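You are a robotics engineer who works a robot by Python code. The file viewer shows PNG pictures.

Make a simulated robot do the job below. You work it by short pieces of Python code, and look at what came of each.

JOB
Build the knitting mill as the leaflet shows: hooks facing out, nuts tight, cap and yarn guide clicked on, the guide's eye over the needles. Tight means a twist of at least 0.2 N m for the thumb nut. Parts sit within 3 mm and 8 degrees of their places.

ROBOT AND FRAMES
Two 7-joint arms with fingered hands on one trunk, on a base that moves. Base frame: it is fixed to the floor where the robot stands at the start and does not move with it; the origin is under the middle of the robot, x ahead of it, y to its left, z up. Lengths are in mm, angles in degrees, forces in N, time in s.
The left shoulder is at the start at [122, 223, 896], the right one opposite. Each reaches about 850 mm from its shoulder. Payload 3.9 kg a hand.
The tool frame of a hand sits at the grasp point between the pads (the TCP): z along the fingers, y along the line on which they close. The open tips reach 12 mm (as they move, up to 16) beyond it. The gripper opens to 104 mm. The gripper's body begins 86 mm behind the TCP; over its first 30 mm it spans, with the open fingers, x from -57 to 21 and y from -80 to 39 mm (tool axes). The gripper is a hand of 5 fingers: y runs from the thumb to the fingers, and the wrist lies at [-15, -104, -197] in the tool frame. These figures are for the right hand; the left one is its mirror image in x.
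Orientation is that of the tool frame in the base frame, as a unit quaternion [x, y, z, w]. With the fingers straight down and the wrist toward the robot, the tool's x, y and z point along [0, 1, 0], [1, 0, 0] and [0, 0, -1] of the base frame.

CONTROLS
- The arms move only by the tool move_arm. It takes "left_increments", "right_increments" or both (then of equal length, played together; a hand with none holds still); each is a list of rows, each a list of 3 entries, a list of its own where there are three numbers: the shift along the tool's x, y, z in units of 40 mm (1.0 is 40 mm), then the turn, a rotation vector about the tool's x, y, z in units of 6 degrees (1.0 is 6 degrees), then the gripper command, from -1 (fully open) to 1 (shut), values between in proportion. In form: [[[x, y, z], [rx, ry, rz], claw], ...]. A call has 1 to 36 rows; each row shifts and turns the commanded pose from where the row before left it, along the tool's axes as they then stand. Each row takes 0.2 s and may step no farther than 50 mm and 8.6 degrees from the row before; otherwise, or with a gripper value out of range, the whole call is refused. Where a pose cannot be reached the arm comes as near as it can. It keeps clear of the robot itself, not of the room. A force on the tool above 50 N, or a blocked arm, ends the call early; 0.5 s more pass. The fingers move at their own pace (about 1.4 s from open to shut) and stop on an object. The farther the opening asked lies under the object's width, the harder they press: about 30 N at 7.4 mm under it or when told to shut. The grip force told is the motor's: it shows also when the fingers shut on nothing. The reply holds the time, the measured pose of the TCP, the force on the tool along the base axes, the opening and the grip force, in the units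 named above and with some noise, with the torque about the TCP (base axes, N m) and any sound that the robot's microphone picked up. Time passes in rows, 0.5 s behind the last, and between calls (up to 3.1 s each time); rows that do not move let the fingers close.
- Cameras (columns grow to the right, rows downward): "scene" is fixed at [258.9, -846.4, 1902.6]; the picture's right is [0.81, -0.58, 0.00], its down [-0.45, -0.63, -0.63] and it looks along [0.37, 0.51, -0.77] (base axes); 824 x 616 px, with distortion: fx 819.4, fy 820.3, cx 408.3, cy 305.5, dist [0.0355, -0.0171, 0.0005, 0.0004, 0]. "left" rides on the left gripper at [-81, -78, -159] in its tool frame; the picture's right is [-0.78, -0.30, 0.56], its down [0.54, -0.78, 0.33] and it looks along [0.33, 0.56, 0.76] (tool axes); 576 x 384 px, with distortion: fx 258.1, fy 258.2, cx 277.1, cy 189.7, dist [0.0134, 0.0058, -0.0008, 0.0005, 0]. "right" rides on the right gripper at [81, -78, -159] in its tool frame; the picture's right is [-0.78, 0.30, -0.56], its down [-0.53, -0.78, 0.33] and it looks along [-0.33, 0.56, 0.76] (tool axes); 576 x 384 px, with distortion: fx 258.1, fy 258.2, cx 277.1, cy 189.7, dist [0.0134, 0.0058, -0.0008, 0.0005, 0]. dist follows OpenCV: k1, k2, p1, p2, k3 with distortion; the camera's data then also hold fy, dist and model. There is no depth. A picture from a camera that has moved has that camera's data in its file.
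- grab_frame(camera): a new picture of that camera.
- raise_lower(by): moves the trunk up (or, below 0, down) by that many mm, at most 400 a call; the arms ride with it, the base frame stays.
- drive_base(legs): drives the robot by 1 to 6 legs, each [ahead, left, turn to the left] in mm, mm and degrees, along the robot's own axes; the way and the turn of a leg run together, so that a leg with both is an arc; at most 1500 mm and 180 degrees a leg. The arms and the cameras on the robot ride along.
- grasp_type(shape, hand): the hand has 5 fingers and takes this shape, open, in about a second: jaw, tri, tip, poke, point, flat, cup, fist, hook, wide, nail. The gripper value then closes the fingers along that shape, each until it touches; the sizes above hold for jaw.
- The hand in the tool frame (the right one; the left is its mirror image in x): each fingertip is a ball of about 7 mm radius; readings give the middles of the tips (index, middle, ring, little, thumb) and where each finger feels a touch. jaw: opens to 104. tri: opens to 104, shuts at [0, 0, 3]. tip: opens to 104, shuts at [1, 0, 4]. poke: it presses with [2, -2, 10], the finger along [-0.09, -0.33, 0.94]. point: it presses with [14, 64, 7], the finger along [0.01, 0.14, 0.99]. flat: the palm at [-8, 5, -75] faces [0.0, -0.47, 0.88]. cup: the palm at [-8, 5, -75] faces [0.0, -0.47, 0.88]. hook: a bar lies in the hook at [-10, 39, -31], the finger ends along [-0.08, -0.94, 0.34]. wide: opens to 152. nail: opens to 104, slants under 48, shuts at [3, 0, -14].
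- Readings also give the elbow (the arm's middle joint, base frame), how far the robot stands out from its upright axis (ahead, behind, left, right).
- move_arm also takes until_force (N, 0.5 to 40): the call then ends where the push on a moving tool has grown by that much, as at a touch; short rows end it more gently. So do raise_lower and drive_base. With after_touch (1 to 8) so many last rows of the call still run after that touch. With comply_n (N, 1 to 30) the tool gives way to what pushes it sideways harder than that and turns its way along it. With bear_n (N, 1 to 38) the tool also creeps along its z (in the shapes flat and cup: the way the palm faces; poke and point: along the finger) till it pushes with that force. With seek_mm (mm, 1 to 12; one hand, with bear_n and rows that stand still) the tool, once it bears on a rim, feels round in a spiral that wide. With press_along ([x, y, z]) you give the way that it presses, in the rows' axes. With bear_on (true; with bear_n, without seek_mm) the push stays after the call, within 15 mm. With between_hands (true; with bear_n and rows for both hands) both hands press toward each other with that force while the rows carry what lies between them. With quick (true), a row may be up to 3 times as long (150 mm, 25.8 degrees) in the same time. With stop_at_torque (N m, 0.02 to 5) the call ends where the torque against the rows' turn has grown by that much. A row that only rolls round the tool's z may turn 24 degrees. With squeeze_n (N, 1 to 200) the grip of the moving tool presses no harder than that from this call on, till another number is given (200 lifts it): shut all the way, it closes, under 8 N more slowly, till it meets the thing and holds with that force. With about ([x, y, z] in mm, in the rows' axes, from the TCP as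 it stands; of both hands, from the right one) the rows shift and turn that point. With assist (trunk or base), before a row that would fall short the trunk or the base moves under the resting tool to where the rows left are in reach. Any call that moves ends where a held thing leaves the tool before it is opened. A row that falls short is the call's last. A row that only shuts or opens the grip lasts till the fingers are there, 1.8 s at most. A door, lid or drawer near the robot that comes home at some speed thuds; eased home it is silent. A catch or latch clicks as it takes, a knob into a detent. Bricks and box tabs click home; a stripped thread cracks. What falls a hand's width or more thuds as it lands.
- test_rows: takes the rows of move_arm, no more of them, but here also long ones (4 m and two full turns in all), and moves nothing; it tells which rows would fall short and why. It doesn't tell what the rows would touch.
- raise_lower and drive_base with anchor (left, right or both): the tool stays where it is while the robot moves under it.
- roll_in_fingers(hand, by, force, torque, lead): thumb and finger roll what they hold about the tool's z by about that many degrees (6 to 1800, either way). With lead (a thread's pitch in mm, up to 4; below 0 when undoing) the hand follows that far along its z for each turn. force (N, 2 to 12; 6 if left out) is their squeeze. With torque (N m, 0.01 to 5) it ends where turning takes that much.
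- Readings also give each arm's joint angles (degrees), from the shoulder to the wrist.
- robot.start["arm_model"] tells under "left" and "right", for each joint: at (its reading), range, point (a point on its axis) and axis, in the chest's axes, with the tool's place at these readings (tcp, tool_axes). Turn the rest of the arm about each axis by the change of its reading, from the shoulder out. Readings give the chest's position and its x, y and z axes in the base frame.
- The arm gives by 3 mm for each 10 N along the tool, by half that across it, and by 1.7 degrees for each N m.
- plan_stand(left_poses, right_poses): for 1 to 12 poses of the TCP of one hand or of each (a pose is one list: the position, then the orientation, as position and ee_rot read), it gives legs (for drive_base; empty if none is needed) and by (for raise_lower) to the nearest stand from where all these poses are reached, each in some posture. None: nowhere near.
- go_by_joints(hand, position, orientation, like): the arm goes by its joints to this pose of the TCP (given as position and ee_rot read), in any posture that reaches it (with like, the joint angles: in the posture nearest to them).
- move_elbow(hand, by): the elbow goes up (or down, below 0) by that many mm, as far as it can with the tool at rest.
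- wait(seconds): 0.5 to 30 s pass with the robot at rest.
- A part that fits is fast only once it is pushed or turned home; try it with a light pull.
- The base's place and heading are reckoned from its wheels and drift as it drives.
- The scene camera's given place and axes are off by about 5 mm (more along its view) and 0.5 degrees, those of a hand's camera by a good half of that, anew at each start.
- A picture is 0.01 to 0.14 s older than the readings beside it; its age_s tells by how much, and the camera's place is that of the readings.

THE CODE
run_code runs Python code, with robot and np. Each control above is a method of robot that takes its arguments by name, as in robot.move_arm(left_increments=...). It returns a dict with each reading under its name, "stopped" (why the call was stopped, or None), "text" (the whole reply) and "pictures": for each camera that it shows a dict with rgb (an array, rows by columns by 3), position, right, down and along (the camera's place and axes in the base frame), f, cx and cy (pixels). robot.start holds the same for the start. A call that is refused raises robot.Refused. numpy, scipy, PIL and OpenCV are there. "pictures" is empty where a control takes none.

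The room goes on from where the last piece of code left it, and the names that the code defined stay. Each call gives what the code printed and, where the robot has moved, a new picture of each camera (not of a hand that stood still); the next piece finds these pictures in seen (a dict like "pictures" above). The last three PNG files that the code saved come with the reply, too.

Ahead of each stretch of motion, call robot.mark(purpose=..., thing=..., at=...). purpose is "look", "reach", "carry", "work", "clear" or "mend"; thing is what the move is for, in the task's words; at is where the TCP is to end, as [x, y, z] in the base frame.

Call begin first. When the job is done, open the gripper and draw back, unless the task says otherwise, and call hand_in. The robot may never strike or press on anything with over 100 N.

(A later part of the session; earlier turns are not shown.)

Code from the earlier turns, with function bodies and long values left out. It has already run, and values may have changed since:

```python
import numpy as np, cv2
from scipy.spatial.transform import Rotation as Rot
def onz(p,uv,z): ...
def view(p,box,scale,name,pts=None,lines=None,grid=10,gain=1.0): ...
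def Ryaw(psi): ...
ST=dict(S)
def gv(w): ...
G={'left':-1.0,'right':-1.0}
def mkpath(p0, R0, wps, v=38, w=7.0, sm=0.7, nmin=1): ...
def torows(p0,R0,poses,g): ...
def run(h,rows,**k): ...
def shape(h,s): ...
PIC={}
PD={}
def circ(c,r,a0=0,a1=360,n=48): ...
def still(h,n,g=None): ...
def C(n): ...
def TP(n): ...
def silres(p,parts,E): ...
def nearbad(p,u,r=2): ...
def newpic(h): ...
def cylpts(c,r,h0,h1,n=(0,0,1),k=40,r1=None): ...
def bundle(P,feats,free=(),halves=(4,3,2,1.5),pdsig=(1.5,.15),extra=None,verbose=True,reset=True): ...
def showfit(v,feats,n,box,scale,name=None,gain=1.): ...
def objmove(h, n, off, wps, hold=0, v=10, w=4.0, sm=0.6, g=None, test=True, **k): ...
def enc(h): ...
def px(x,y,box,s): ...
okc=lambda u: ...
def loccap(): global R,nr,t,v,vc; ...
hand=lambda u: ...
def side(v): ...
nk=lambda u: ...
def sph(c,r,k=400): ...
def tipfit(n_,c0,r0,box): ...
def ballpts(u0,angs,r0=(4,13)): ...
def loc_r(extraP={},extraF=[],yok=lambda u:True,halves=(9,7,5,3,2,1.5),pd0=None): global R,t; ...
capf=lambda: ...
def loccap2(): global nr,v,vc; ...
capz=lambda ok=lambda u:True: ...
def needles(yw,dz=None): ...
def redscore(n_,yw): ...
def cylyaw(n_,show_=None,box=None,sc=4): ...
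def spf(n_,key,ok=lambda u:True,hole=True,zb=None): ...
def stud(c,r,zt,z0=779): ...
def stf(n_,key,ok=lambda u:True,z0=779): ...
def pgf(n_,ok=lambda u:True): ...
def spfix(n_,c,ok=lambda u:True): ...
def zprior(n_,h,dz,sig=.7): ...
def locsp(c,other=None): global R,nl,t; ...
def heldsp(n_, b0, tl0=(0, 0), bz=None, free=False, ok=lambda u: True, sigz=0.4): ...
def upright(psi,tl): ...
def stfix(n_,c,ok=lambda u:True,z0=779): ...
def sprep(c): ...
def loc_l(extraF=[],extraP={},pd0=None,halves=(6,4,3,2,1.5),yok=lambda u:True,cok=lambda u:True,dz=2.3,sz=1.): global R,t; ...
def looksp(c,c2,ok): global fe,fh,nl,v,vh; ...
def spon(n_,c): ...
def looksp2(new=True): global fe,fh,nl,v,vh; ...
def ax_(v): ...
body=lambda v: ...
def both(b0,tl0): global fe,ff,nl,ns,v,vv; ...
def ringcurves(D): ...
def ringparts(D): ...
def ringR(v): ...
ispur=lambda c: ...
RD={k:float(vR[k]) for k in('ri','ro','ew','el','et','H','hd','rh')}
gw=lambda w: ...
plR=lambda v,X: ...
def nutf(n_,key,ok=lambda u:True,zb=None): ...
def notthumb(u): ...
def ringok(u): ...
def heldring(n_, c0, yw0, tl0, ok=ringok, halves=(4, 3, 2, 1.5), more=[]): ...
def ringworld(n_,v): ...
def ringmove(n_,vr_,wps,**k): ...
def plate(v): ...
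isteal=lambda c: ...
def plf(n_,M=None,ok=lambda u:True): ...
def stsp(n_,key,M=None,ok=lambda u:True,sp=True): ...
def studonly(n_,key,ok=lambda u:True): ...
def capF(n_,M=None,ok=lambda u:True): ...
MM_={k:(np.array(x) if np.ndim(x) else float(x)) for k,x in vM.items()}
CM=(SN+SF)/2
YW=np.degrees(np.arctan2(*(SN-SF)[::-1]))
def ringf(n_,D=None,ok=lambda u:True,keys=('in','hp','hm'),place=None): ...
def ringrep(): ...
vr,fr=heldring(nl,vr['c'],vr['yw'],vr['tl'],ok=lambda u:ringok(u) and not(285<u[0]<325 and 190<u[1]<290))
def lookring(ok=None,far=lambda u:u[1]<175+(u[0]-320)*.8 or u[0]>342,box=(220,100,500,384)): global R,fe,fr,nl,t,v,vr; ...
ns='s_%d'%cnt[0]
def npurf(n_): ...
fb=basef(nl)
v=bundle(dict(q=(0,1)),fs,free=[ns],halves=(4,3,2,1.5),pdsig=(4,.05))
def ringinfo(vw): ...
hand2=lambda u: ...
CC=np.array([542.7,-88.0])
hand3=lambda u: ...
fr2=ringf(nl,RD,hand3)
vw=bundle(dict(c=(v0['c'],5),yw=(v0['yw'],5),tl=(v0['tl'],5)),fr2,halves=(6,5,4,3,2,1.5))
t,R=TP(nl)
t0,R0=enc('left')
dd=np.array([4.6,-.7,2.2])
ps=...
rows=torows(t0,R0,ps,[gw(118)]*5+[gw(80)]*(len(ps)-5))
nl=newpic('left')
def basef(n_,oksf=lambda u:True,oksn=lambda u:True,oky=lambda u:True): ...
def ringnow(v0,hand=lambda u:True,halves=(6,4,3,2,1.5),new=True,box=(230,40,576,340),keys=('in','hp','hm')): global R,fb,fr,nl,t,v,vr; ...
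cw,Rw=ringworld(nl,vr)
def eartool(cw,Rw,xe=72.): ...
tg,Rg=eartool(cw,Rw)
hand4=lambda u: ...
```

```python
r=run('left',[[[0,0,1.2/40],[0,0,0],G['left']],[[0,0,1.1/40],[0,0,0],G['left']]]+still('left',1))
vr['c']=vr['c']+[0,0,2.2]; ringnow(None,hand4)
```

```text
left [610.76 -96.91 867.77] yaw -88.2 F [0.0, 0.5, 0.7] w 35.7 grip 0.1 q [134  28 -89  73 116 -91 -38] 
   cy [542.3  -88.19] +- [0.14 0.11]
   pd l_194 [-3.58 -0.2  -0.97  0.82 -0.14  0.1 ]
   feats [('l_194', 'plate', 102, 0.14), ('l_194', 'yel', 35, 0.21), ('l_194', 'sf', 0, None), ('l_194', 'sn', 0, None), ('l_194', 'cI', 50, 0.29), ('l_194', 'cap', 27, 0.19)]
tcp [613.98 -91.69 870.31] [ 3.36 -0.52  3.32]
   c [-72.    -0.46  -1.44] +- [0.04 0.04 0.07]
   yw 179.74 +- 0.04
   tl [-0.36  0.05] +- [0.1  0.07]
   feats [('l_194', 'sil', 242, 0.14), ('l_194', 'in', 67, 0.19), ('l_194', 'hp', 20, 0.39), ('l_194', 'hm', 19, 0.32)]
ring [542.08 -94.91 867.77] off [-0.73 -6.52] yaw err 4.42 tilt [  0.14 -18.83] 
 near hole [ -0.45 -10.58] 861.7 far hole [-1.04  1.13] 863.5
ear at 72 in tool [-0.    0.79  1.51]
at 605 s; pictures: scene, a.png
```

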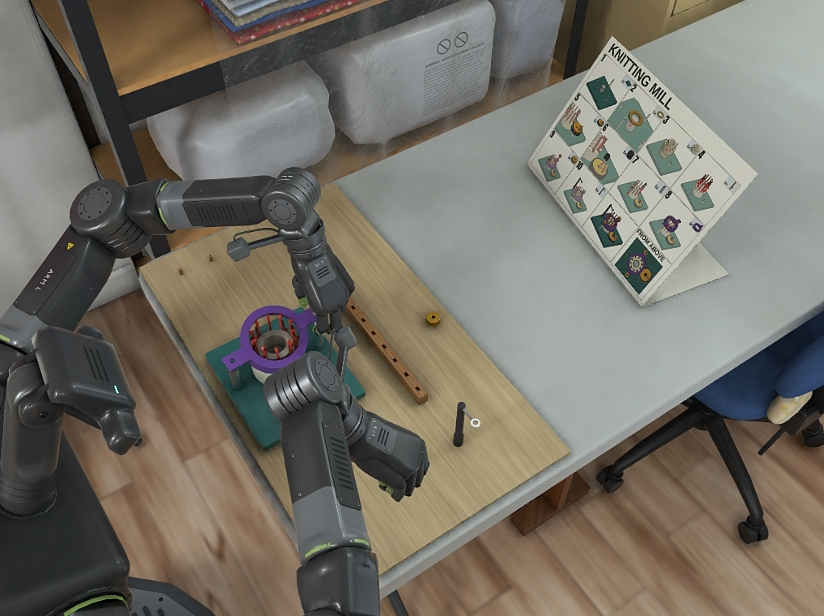

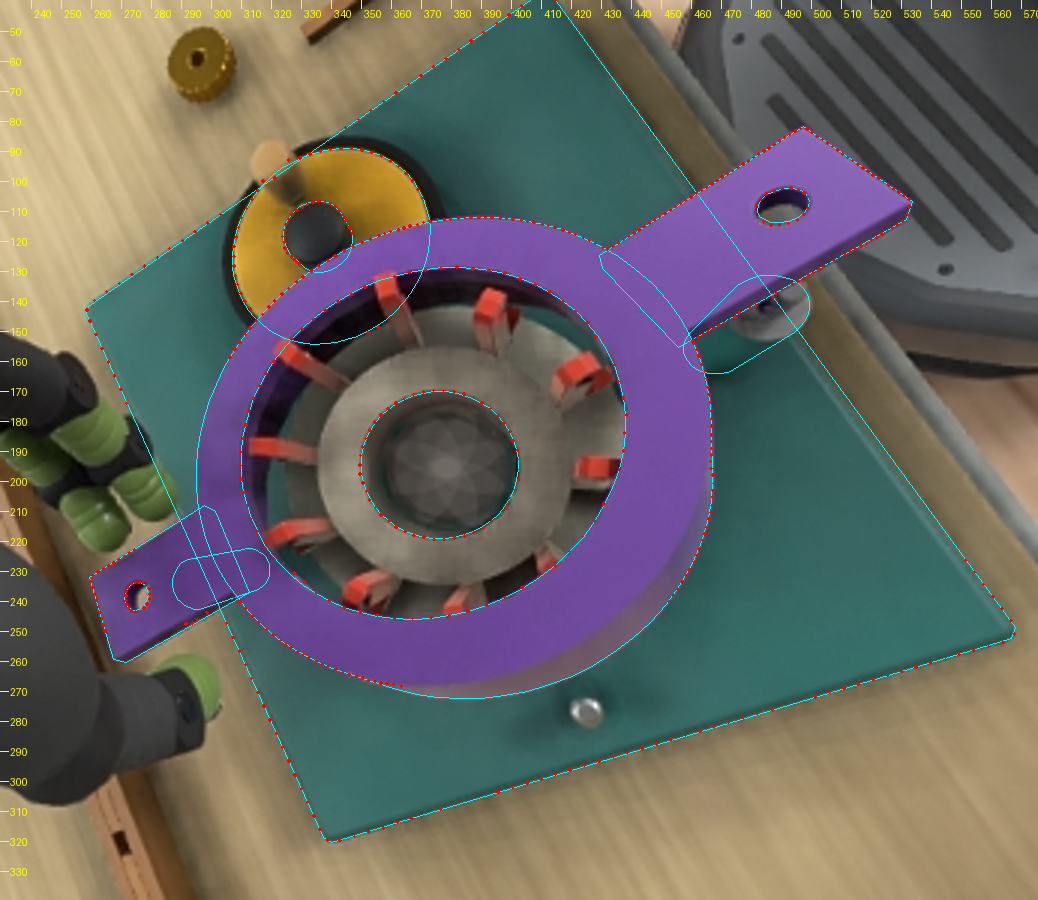

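```python
r=run('left',still('left',1,gv(15))+still('left',2,gv(15)),squeeze_n=7)
print(ST['left_fingertips'])
hand4=lambda u:u[0]>305 or (u[0]<270 and 230<u[1]<256) or (268<u[0]<280 and 232<u[1]<246)
ringnow(None,hand4)
view(PIC[nl],(235,190,325,285),8,'b.png',gain=1.4)
```

```text
left [611.01 -96.44 867.65] yaw -88.2 F [-0.2, -0.6, -0.5] w 19.4 grip 7.0 q [134  28 -89  73 116 -91 -38] 
  >> left_mean force: [-0.01, -0.09, 0.16] | left_touch: [[-9.1, 12.0, 4.7], [8.6, 12.2, 4.1], -, -, [-0.4, -12.4, 2.1]] | right_mean force: [0.06, 0.02, 0.17]
[[-9.3, 17.1, 3.8], [7.4, 16.7, 4.7], [25.2, -7.0, -62.9], [36.3, -7.4, -68.3], [0.3, -18.4, 2.6]]
   cy [542.32 -88.26] +- [0.15 0.13]
   pd l_195 [-3.6  -0.25 -1.    0.82 -0.14  0.07]
   feats [('l_195', 'plate', 103, 0.15), ('l_195', 'yel', 36, 0.19), ('l_195', 'sf', 0, None), ('l_195', 'sn', 0, None), ('l_195', 'cI', 48, 0.25), ('l_195', 'cap', 27, 0.26)]
tcp [614.23 -91.26 870.23] [ 3.39 -0.53  3.36]
   c [-72.26  -0.84  -1.18] +- [0.04 0.04 0.07]
   yw 180.42 +- 0.04
   tl [-0.45  0.15] +- [0.11 0.07]
   feats [('l_195', 'sil', 230, 0.12), ('l_195', 'in', 68, 0.2), ('l_195', 'hp', 20, 0.4), ('l_195', 'hm', 20, 0.27)]
ring [542.08 -94.92 867.83] off [-0.73 -6.52] yaw err 5.09 tilt [  0.23 -18.74] 
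 near hole [ -0.41 -11.47] 861.6 far hole [-1.09  1.99] 863.7
ear at 72 in tool [-0.26  0.31  1.37]
at 607 s; pictures: scene, left, a.png, b.png
```

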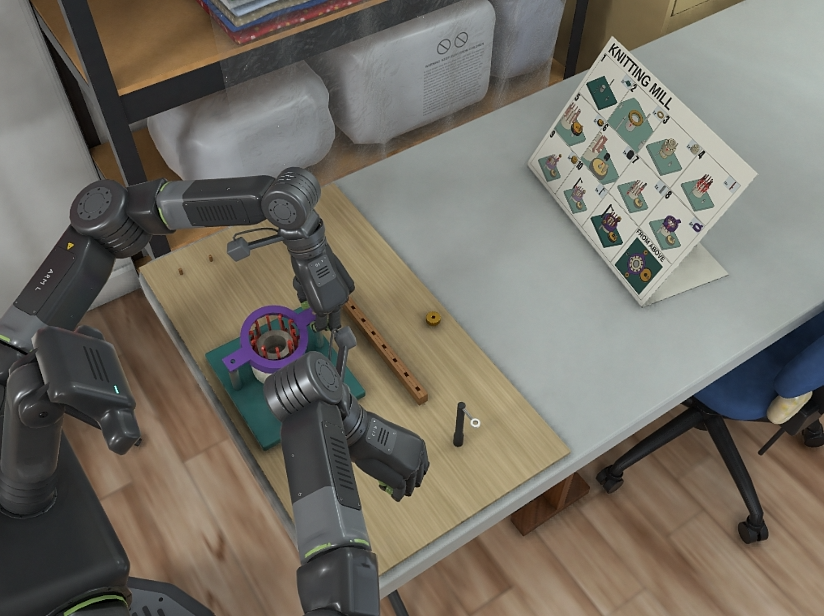

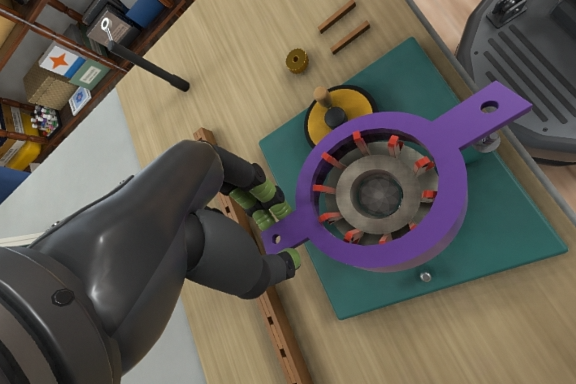

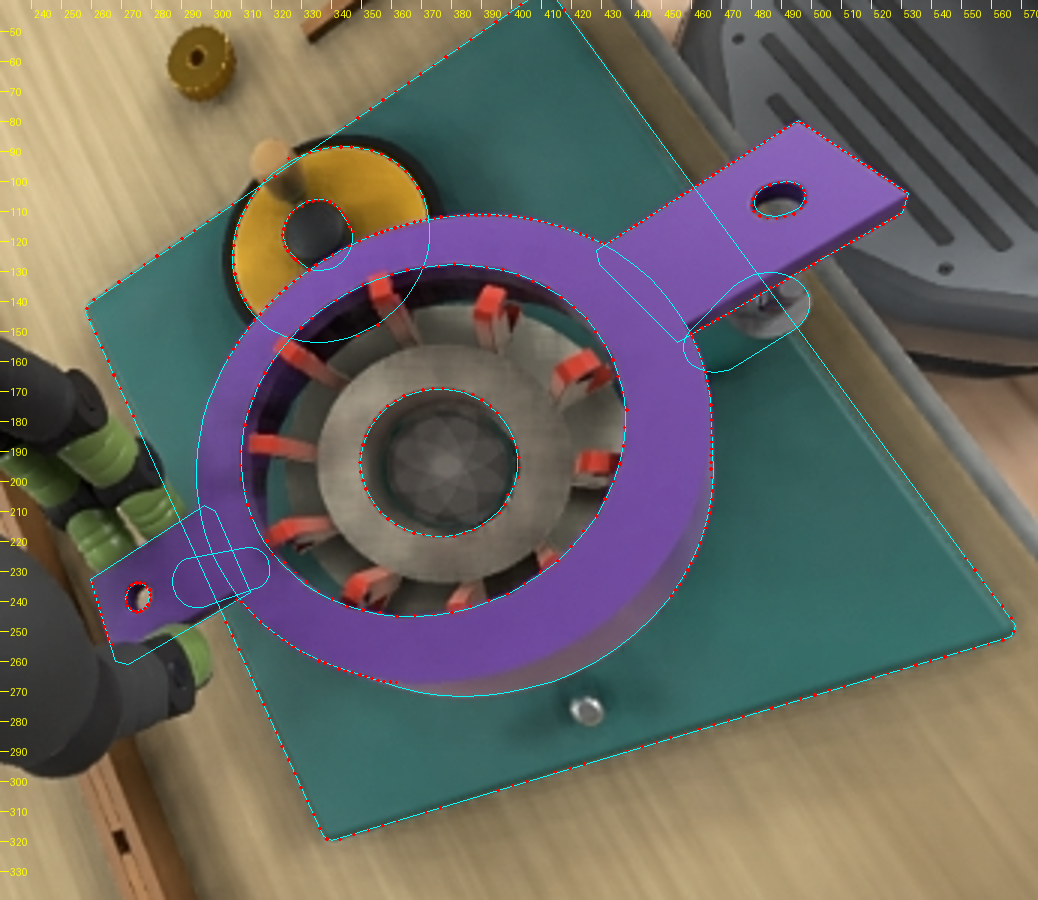

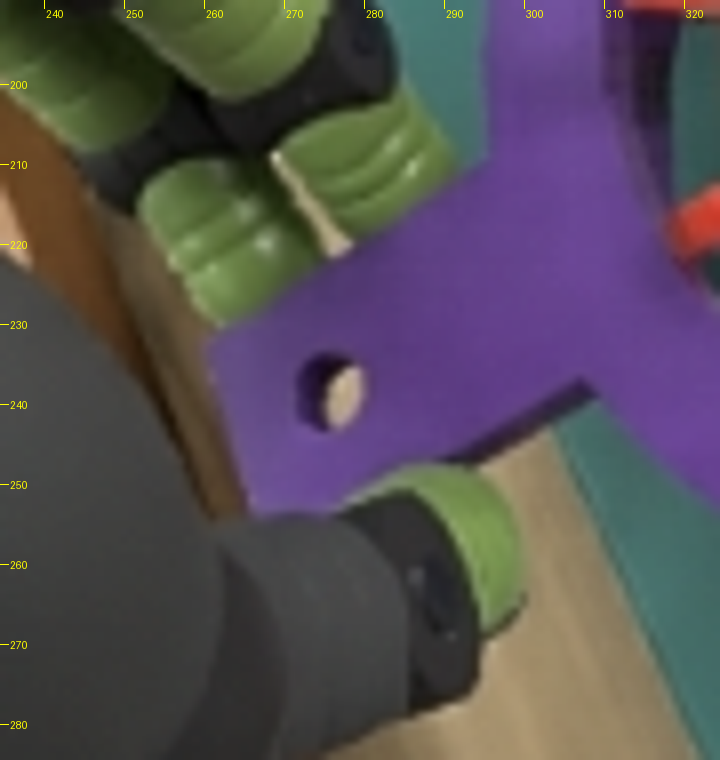

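```python
robot.mark(purpose='mend',thing='cam ring',at=[611,-96,873])
r=run('left',still('left',5),squeeze_n=22)
t0,R0=enc('left')
r=run('left',torows(t0,R0,[(t0+[0,0,z],R0) for z in (1.5,3.5,5)],G['left'])+still('left',2))
print(ST['left_fingertips'])
ringnow(None,hand4)
view(PIC[nl],(235,190,325,285),8,'b.png',gain=1.4)
```

```text
left [610.94 -96.63 867.56] yaw -88.2 F [0.3, 0.0, -0.2] w 18.9 grip 15.1 q [134  28 -89  73 116 -91 -38] 
  >> left_mean force: [-0.24, 0.04, 0.15] | left_touch: [[-9.0, 11.6, 4.8], [8.8, 10.4, 3.8], -, -, [-0.6, -13.1, 3.8]] | right_mean force: [-0.02, 0.06, 0.08]
left [610.24 -95.45 872.3 ] yaw -88.2 F [0.2, 0.3, 0.0] w 18.5 grip 15.4 q [134  28 -88  73 116 -91 -38] 
  >> left_mean force: [0.0, 0.0, -0.68] | left_touch: [[-9.6, 10.4, 3.5], [9.8, 10.4, 4.0], -, -, [0.8, -13.1, 3.2]] | right_mean force: [-0.25, 0.21, 0.17]
[[-9.3, 15.6, 3.6], [8.9, 16.2, 3.6], [27.4, -4.0, -66.4], [37.1, -5.2, -71.2], [0.3, -18.4, 2.6]]
   cy [542.41 -88.23] +- [0.15 0.18]
   pd l_196 [-5.15 -0.5  -0.21  0.78 -0.26  0.2 ]
   feats [('l_196', 'plate', 103, 0.15), ('l_196', 'yel', 33, 0.16), ('l_196', 'sf', 0, None), ('l_196', 'sn', 0, None), ('l_196', 'cI', 48, 0.23), ('l_196', 'cap', 29, 0.2)]
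tcp [614.38 -91.4  874.67] [ 4.02 -0.51  2.61]
   c [-72.18  -0.98  -4.88] +- [0.04 0.04 0.07]
   yw 180.75 +- 0.04
   tl [-0.77 -3.  ] +- [0.11 0.08]
   feats [('l_196', 'sil', 217, 0.13), ('l_196', 'in', 70, 0.21), ('l_196', 'hp', 20, 0.35), ('l_196', 'hm', 20, 0.28)]
ring [542.32 -93.96 868.69] off [-0.49 -5.57] yaw err 4.38 tilt [ -2.95 -18.57] 
 near hole [ 0.25 -9.59] 858.4 far hole [-0.68  1.99] 868.7
ear at 72 in tool [-0.29  0.01  1.12]
at 610 s; pictures: scene, left, a.png, b.png
```

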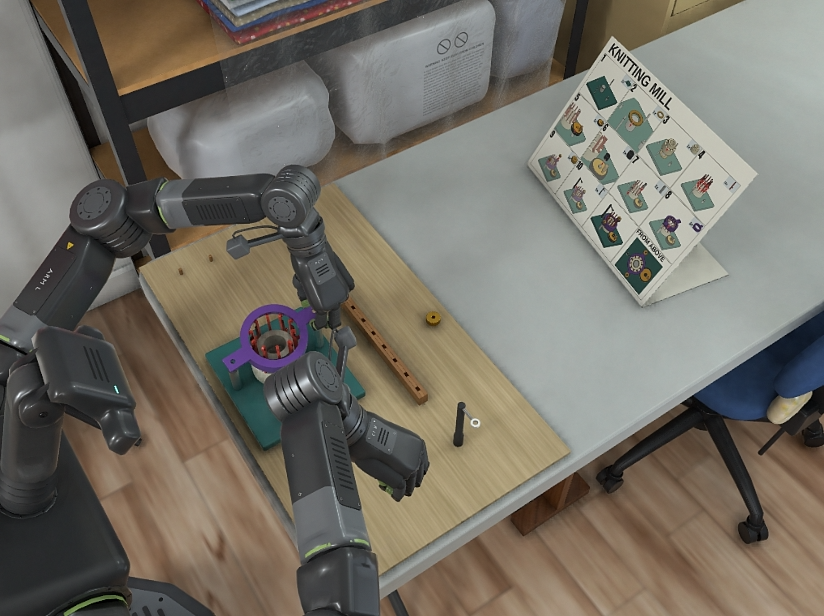

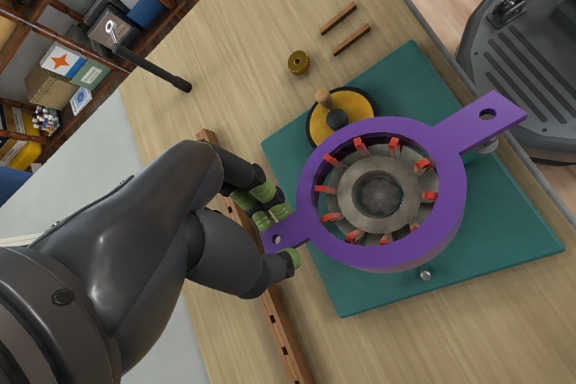

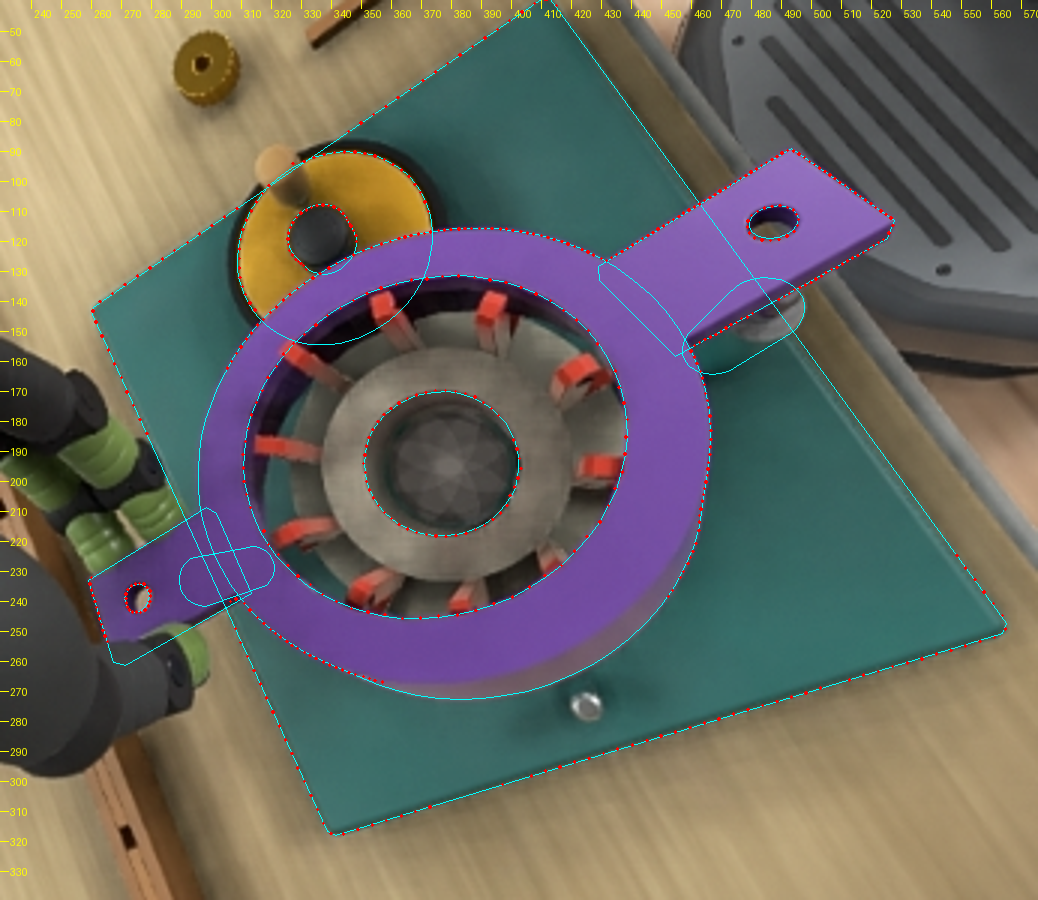

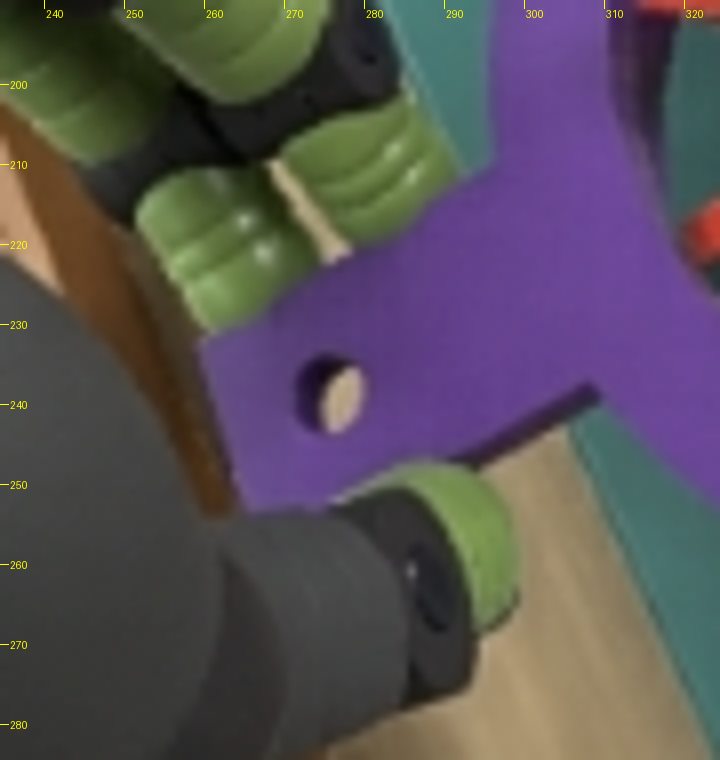

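```python
def levelpath(dzs,tl1=(0,0)):
    cw,Rw=ringworld(nl,vr); cb=cw-27.7*Rw[:,2]; n_=Rw[:,2]; ang=np.degrees(np.arccos(n_[2])); tl0=np.array([-n_[1],n_[0]]); tl0=tl0/np.linalg.norm(tl0)*ang
    Rz=Rot.from_rotvec(np.radians([tl0[0],tl0[1],0])).as_matrix().T@Rw; yw0=np.degrees(np.arctan2(Rz[1,0],Rz[0,0]))%360; print(cb,tl0,yw0)
    wps=[]
    for s,dz in dzs:
        P_=dict(yw=yw0+(YW-yw0)*s,tl=tl0*(1-s)+np.array(tl1)*s); b=np.r_[cb[:2]+(CC-cb[:2])*min(1,s*1.5),cb[2]+dz]; wps.append((b+27.7*ringR(P_)[:,2],P_['yw'],P_['tl']))
    return wps
CC=np.array([542.5,-88.2])
robot.mark(purpose='mend',thing='cam ring',at=[611,-94,886])
r=run('left',still('left',1,gv(9)),squeeze_n=22)
r=ringmove(nl,vr,levelpath(((0,3),(.3,8),(.6,13),(1,17))),v=5,w=3.,sm=.4,until_force=4)
print(ST['left_fingertips'])
ringnow(None,hand4)
```

```text
left [610.28 -95.69 872.32] yaw -88.2 F [0.0, -0.5, -0.5] w 17.4 grip 22.3 q [134  28 -88  73 116 -91 -38] 
  >> left_mean force: [-0.13, -0.22, -0.76] | left_touch: [[-8.9, 12.5, 4.0], [8.8, 12.5, 4.6], -, -, [0.0, -12.0, 3.3]] | right_mean force: [-0.31, -0.42, -0.29]
[543.75 -84.98 842.52] [18.92 -3.01] 182.97214175076792
left [612.49 -94.83 886.61] yaw -94.3 F [-0.5, 0.4, -0.9] w 17.1 grip 21.5 q [128  33 -81  68 127 -89 -49] 
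  >> left_touch: [[-9.0, 11.6, 4.6], [7.9, 12.4, 4.3], -, -, [0.7, -11.5, 3.2]]
[[-9.3, 15.6, 3.6], [7.4, 16.5, 4.6], [27.4, -4.0, -66.4], [37.1, -5.2, -71.2], [0.2, -16.3, 2.8]]
   cy [542.67 -88.59] +- [0.25 0.25]
   pd l_197 [-5.46 -2.39  0.7   1.46 -0.73  0.11]
   feats [('l_197', 'plate', 54, 0.09), ('l_197', 'yel', 18, 0.72), ('l_197', 'sf', 0, None), ('l_197', 'sn', 0, None), ('l_197', 'cI', 50, 0.28), ('l_197', 'cap', 6, 0.53)]
tcp [616.19 -89.87 887.48] [ 4.37 -0.66  1.48]
   c [-72.34   0.72  -0.24] +- [0.07 0.07 0.15]
   yw 179.04 +- 0.11
   tl [-6.15  0.65] +- [0.17 0.16]
   feats [('l_197', 'sil', 98, 0.5), ('l_197', 'in', 22, 0.58), ('l_197', 'hp', 6, 1.02), ('l_197', 'hm', 16, 0.41)]
ring [544.09 -85.31 891.37] off [1.28 3.08] yaw err -1.97 tilt [4.13 4.42] 
 near hole [1.46 5.24] 891.0 far hole [0.3  0.09] 880.9
ear at 72 in tool [-0.36  0.53  0.93]
at 613 s; pictures: scene, left, a.png
```

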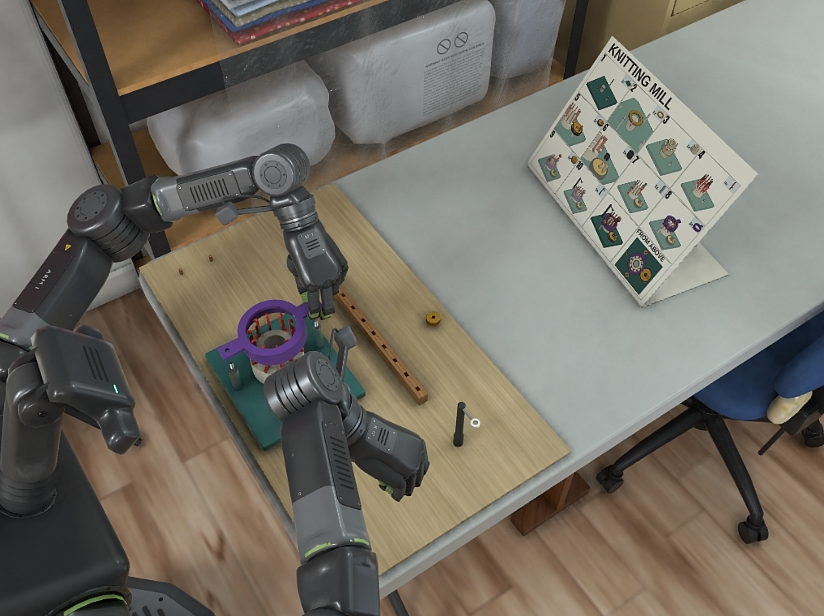

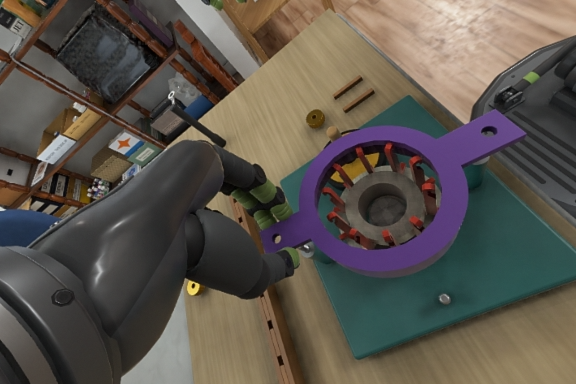

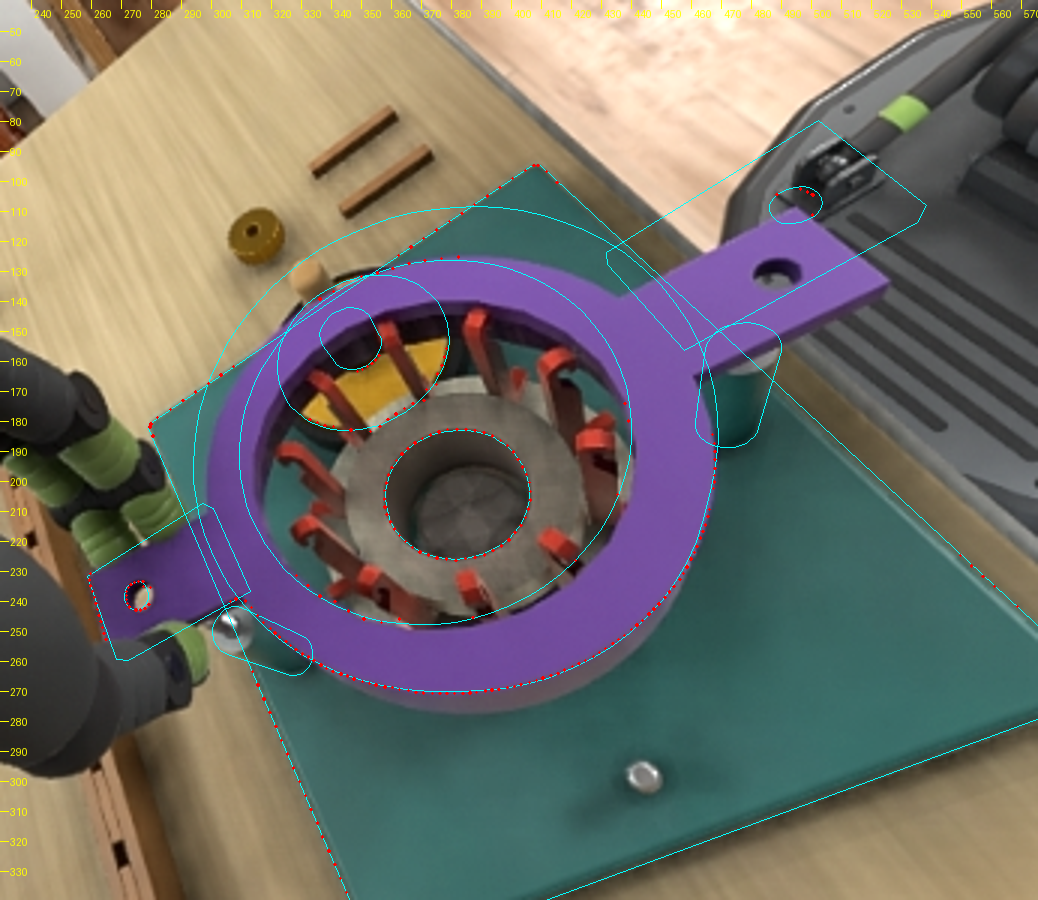

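```python
def ringfresh(hn,hf,tl0=(8,-3),box=(230,40,576,340),sc=3,sok=lambda u:True):
    global vw,vr,ns,fr2
    fp=[dict(n=nl,kind='p',f=(lambda v,s=s:v['c']+ringR(v)@[s*RD['hd'],0,0]),uv=np.array(uv),sig=.7) for uv,s in((hn,1),(hf,-1))]
    ear=t+R@np.array([-.3,.3,1.1]); ex=lambda v,Q:(v['c']-72*ringR(v)[:,0]-ear)/.7
    best=None
    for roll in tl0[0]+np.array([-8,-4,0,4,8]):
        v0=bundle(dict(c=([542.5,-88,880],10),yw=(YW,10),tl=([roll,tl0[1]],[.1,10])),fp,halves=(2,2,2),extra=ex,verbose=False)
        fr2=ringf(nl,RD,hand4); v1=bundle(dict(c=(v0['c'],5),yw=(v0['yw'],5),tl=(v0['tl'],5)),fr2+fp,halves=(6,4,3,2,1.5),verbose=False)
        e=silres(C(nl),fr2[0]['f'](v1),fr2[0]['E']); sc_=(abs(e)<.4).sum()
        if best is None or sc_>best[0]: best=(sc_,v1)
    fr2=ringf(nl,RD,hand4); vw=bundle(dict(c=(best[1]['c'],5),yw=(best[1]['yw'],5),tl=(best[1]['tl'],5)),fr2,halves=(3,2,1.5)); ringinfo(vw)
    ringnow(vw,hand4,new=False,halves=(2,1.5))
v=bundle(dict(cy=(MM_['cy'],.4)),fb,free=[nl],halves=(9,7,5,3,2,1.5),pdsig=(6,.8),reset=False); t,R=TP(nl)
ringfresh(px(777,272,(230,40),3),px(139,596,(230,40),3))
```

```text
cy [542.74 -88.66] +- [0.25 0.17]
   pd l_197 [-5.64 -2.37  0.8   1.47 -0.75  0.14]
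   feats [('l_197', 'plate', 55, 0.1), ('l_197', 'yel', 18, 0.75), ('l_197', 'sf', 0, None), ('l_197', 'sn', 0, None), ('l_197', 'cI', 50, 0.28), ('l_197', 'cap', 7, 0.48)]
   c [543.66 -85.26 879.78] +- [0.04 0.04 0.08]
   yw 176.34 +- 0.05
   tl [ 0.67 -5.31] +- [0.13 0.08]
   feats [('l_197', 'sil', 169, 0.07), ('l_197', 'in', 72, 0.2), ('l_197', 'hp', 19, 0.29), ('l_197', 'hm', 14, 0.27)]
top [543.66 -85.26 879.78] off [0.85 3.13] normal [-0.09 -0.01  1.  ] ear dir -1.6516081183681877 
 near hole [2.06 5.35] 867.4 far hole [0.65 1.05] 881.3
 lip under 90 [ 541.65 -125.11  873.6 ] skirt bottom [ 543.08 -134.83  851.32]
 lip under 270 [546.69 -45.28 875.01] skirt bottom [549.38 -35.04 853.08]
   cy [542.68 -88.75] +- [0.24 0.16]
   pd l_197 [-5.66 -2.71  0.85  1.51 -0.77  0.09]
   feats [('l_197', 'plate', 54, 0.08), ('l_197', 'yel', 18, 0.77), ('l_197', 'sf', 0, None), ('l_197', 'sn', 0, None), ('l_197', 'cI', 50, 0.28), ('l_197', 'cap', 6, 0.49)]
tcp [616.18 -90.08 887.48] [ 4.37 -0.86  1.48]
   c [-72.21   0.51 -11.84] +- [0.04 0.05 0.08]
   yw 179.5 +- 0.05
   tl [-0.57 -8.53] +- [0.13 0.08]
   feats [('l_197', 'sil', 171, 0.08), ('l_197', 'in', 71, 0.2), ('l_197', 'hp', 19, 0.24), ('l_197', 'hm', 13, 0.26)]
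ring [543.56 -85.38 879.79] off [0.75 3.01] yaw err -1.68 tilt [-5.31 -0.71] 
 near hole [1.96 5.27] 867.4 far hole [0.55 0.89] 881.3
ear at 72 in tool [-1.01  0.07  1.16]
at 613 s; pictures: a.png
```

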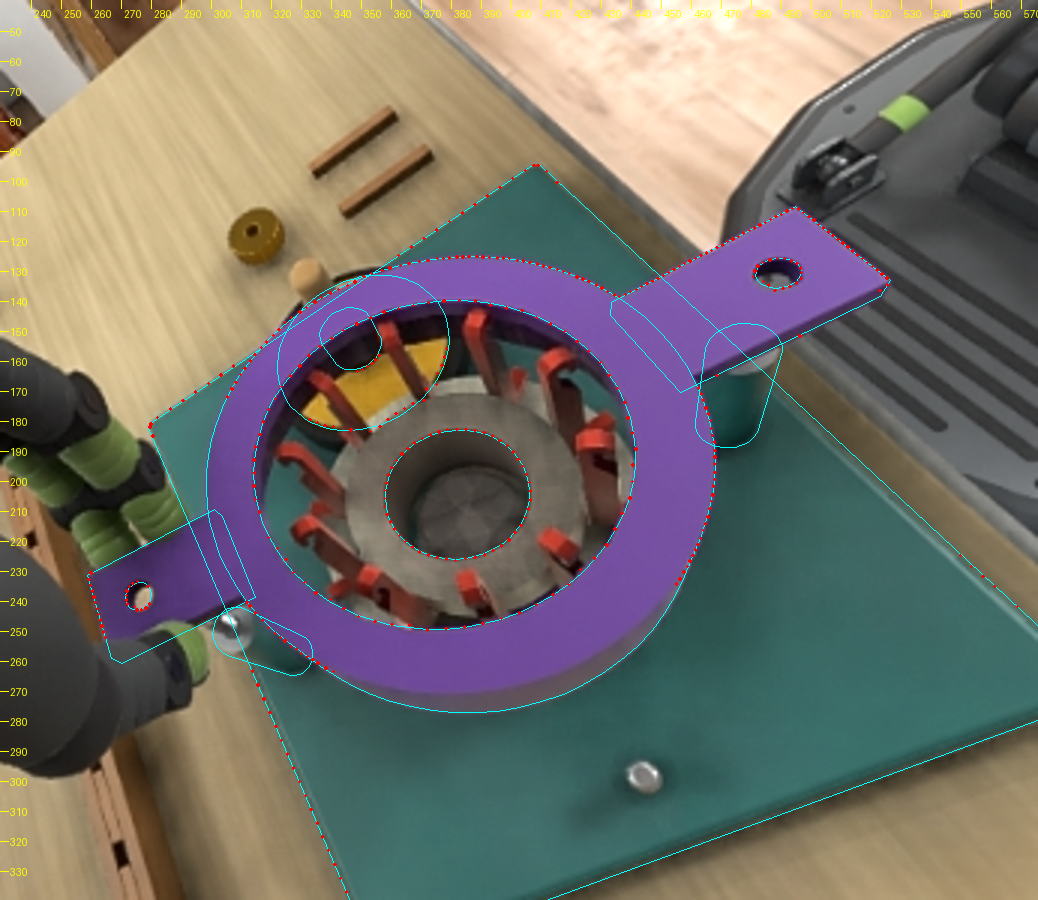

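```python
def ringnow(v0,hand=lambda u:True,halves=(6,4,3,2,1.5),new=True,box=(230,60,576,360),sp=True):
    global nl,t,R,vr,fr,fb,v
    if new: n0=nl; nl=newpic('left'); PD[nl]=PD[n0].copy()
    npur=npurf(nl)
    fb=basef(nl,oksf=lambda u:sp and u[0]>304 and u[1]>246,oksn=lambda u:sp and u[1]>165,oky=lambda u:False)+[dict(n=nl,kind='c',t='cI',f=lambda v:circ(np.r_[v['cy'],838.66],18.2,n=50),ok=lambda u:npur(u) and not nearbad(PIC[nl],u),sig=.6)]
    v=bundle(dict(cy=([542.5,-88.1],.3)),fb,free=[nl],halves=(9,7,5,3,2,1.5),pdsig=(6,.5),reset=False,verbose=False); t,R=TP(nl); print('tcp',t,t-enc('left')[0],'cy',v['cy'],PD[nl].round(2))
    # the sag in the grip is searched for
    best=None; c0,yw0,tl0=vr['c'].copy(),vr['yw'],vr['tl'].copy(); ear=c0-72*ringR(vr)[:,0]
    import io,contextlib
    for dp in (0,-2,2,-4,4,-6,6,8):
        P_=dict(yw=yw0,tl=tl0+[0,dp])
        with contextlib.redirect_stdout(io.StringIO()): v1,f1=heldring(nl,ear+72*ringR(P_)[:,0],yw0,P_['tl'],ok=hand,halves=(4,3,2,1.5))
        e=silres(C(nl),f1[0]['f'](v1),f1[0]['E']); sc_=(abs(e)<.3).sum()
        if best is None or sc_>best[0]: best=(sc_,v1)
        if sc_>135: break
    vr,fr=heldring(nl,best[1]['c'],best[1]['yw'],best[1]['tl'],ok=hand,halves=(2,1.5)); ringrep()
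    cw,Rw=ringworld(nl,vr); print('ear at 72 in tool',R.T@(cw-72*Rw[:,0]-t))
    showfit({**v,**vr},fb+fr,nl,box,3,'a.png',gain=1.3)
PD[nl]=np.array([-5,-1,0,.8,-.5,.1]); ringnow(None,hand4,new=False)
robot.mark(purpose='mend',thing='cam ring',at=[611,-96,885])
r=ringmove(nl,vr,[(np.r_[CM-[.2,0],883],YW,(0,-2.5))],v=2,w=1.2,sm=.3,until_force=4)
ringnow(None,hand4)
```

```text
tcp [616.11 -88.44 887.89] [4.29 0.77 1.89] cy [542.64 -87.58] [-4.54 -0.91 -0.61  1.28 -0.54  0.18]
   c [-72.22   0.52 -11.82] +- [0.04 0.05 0.08]
   yw 179.5 +- 0.05
   tl [-0.55 -8.54] +- [0.13 0.08]
   feats [('l_197', 'sil', 171, 0.08), ('l_197', 'in', 71, 0.21), ('l_197', 'hp', 19, 0.24), ('l_197', 'hm', 13, 0.24)]
ring [543.48 -83.82 880.14] off [0.67 4.58] yaw err -1.63 tilt [-5.36 -0.41] 
 near hole [1.89 6.73] 867.7 far hole [0.47 2.5 ] 881.8
ear at 72 in tool [-1.02  0.06  1.12]
left [610.48 -97.7  884.37] yaw -92.6 F [0.3, -0.1, -1.0] w 17.1 grip 21.9 q [127  32 -81  67 128 -90 -47] 
  >> left_touch: [[-9.3, 10.1, 3.7], [8.5, 11.8, 5.0], -, -, [-0.2, -11.8, 2.9]]
tcp [614.93 -91.44 886.29] [5.24 0.23 2.1 ] cy [542.69 -87.67] [-4.93  1.38 -1.44  0.57 -0.37 -0.09]
   c [-72.31  -0.14 -13.06] +- [0.05 0.05 0.09]
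   yw 180.05 +- 0.05
   tl [-0.43 -9.56] +- [0.13 0.08]
   feats [('l_198', 'sil', 164, 0.08), ('l_198', 'in', 69, 0.2), ('l_198', 'hp', 20, 0.24), ('l_198', 'hm', 13, 0.24)]
ring [541.68 -89.07 880.88] off [-1.13 -0.67] yaw err 0.18 tilt [-3.53  0.45] 
 near hole [-0.38 -0.97] 870.8 far hole [-1.21 -0.46] 880.1
ear at 72 in tool [-1.31  0.03  1.11]
at 615 s; pictures: scene, a.png
```

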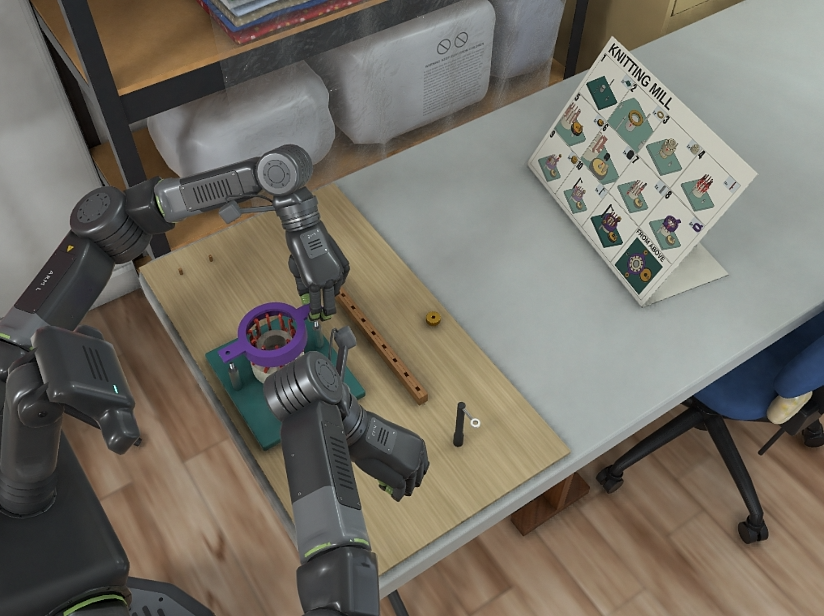

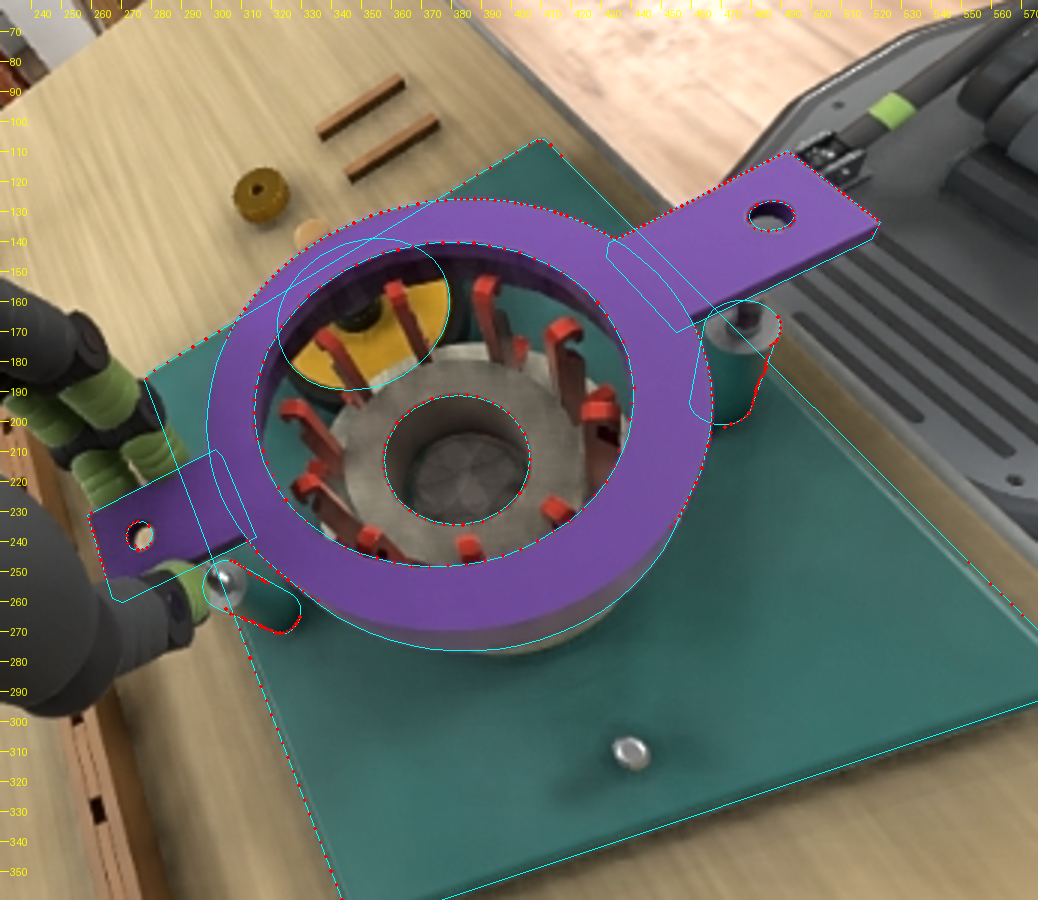

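```python
tops=[(487,286),(565,328),(600,408),(556,508),(468,546),(373,537),(310,486),(295,407),(330,336),(397,289)]
cw,Rw=ringworld(nl,vr)
for x,y in tops:
    X=np.ravel(onz(C(nl),px(x,y,(230,60),3),874.)); print(np.round(X[:2]-[542.6,-87.7],1),'R',round(np.linalg.norm(X[:2]-[542.6,-87.7]),1),'ang',round(np.degrees(np.arctan2(X[1]+87.7,X[0]-542.6))%36),'in ring',round(np.linalg.norm((Rw.T@(X-cw))[:2]),1),round((Rw.T@(X-cw))[2],1))
```

```text
[-26.9 -20.1] R 33.6 ang 1 in ring 32.4 -5.4
[-33.7  -0.8] R 33.7 ang 1 in ring 33.1 -4.8
[-28.4  18.8] R 34.0 ang 2 in ring 34.4 -5.0
[-9.4 32.8] R 34.2 ang 34 in ring 35.4 -6.1
[ 9.4 31.6] R 32.9 ang 1 in ring 34.4 -7.2
[25.9 20.3] R 32.9 ang 2 in ring 34.1 -8.3
[33.  2.] R 33.1 ang 4 in ring 33.6 -8.9
[ 26.9 -18.7] R 32.8 ang 1 in ring 32.3 -8.7
[ 10.1 -31.4] R 33.0 ang 36 in ring 31.8 -7.8
[-10.1 -32.8] R 34.3 ang 1 in ring 32.8 -6.5
at 615 s; pictures: none, as the robot has not moved
```

```python
import inspect
robot.mark(purpose='carry',thing='cam ring',at=[611,-97,864])
r=ringmove(nl,vr,[(np.r_[CM+[0,0],862.5],YW,(0,-2.3))],v=6,w=2,until_force=3.5)
ringnow(None,hand4)
ns=newpic('scene')
```

```text
left [613.38 -97.45 864.88] yaw -92.6 F [-0.2, -0.4, -0.7] w 17.1 grip 22.2 q [125  32 -81  67 127 -90 -47] 
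  >> left_touch: [[-9.3, 11.1, 4.0], [8.5, 12.1, 4.5], -, -, [0.6, -12.1, 3.1]]
tcp [615.92 -92.66 868.23] [ 2.93 -0.55  3.19] cy [542.38 -87.8 ] [-4.55 -1.45 -2.18  0.6  -0.37 -0.02]
   c [-72.24  -0.14 -13.28] +- [0.05 0.05 0.09]
   yw 180.05 +- 0.05
   tl [-0.53 -9.63] +- [0.13 0.08]
   feats [('l_199', 'sil', 165, 0.08), ('l_199', 'in', 66, 0.22), ('l_199', 'hp', 20, 0.25), ('l_199', 'hm', 12, 0.25)]
ring [542.62 -90.28 864.07] off [-0.19 -1.89] yaw err 0.19 tilt [-2.46  0.23] 
 near hole [ 0.38 -2.16] 855.4 far hole [-0.29 -1.65] 861.9
ear at 72 in tool [-1.26  0.02  1.23]
at 616 s; pictures: scene, left, a.png
```

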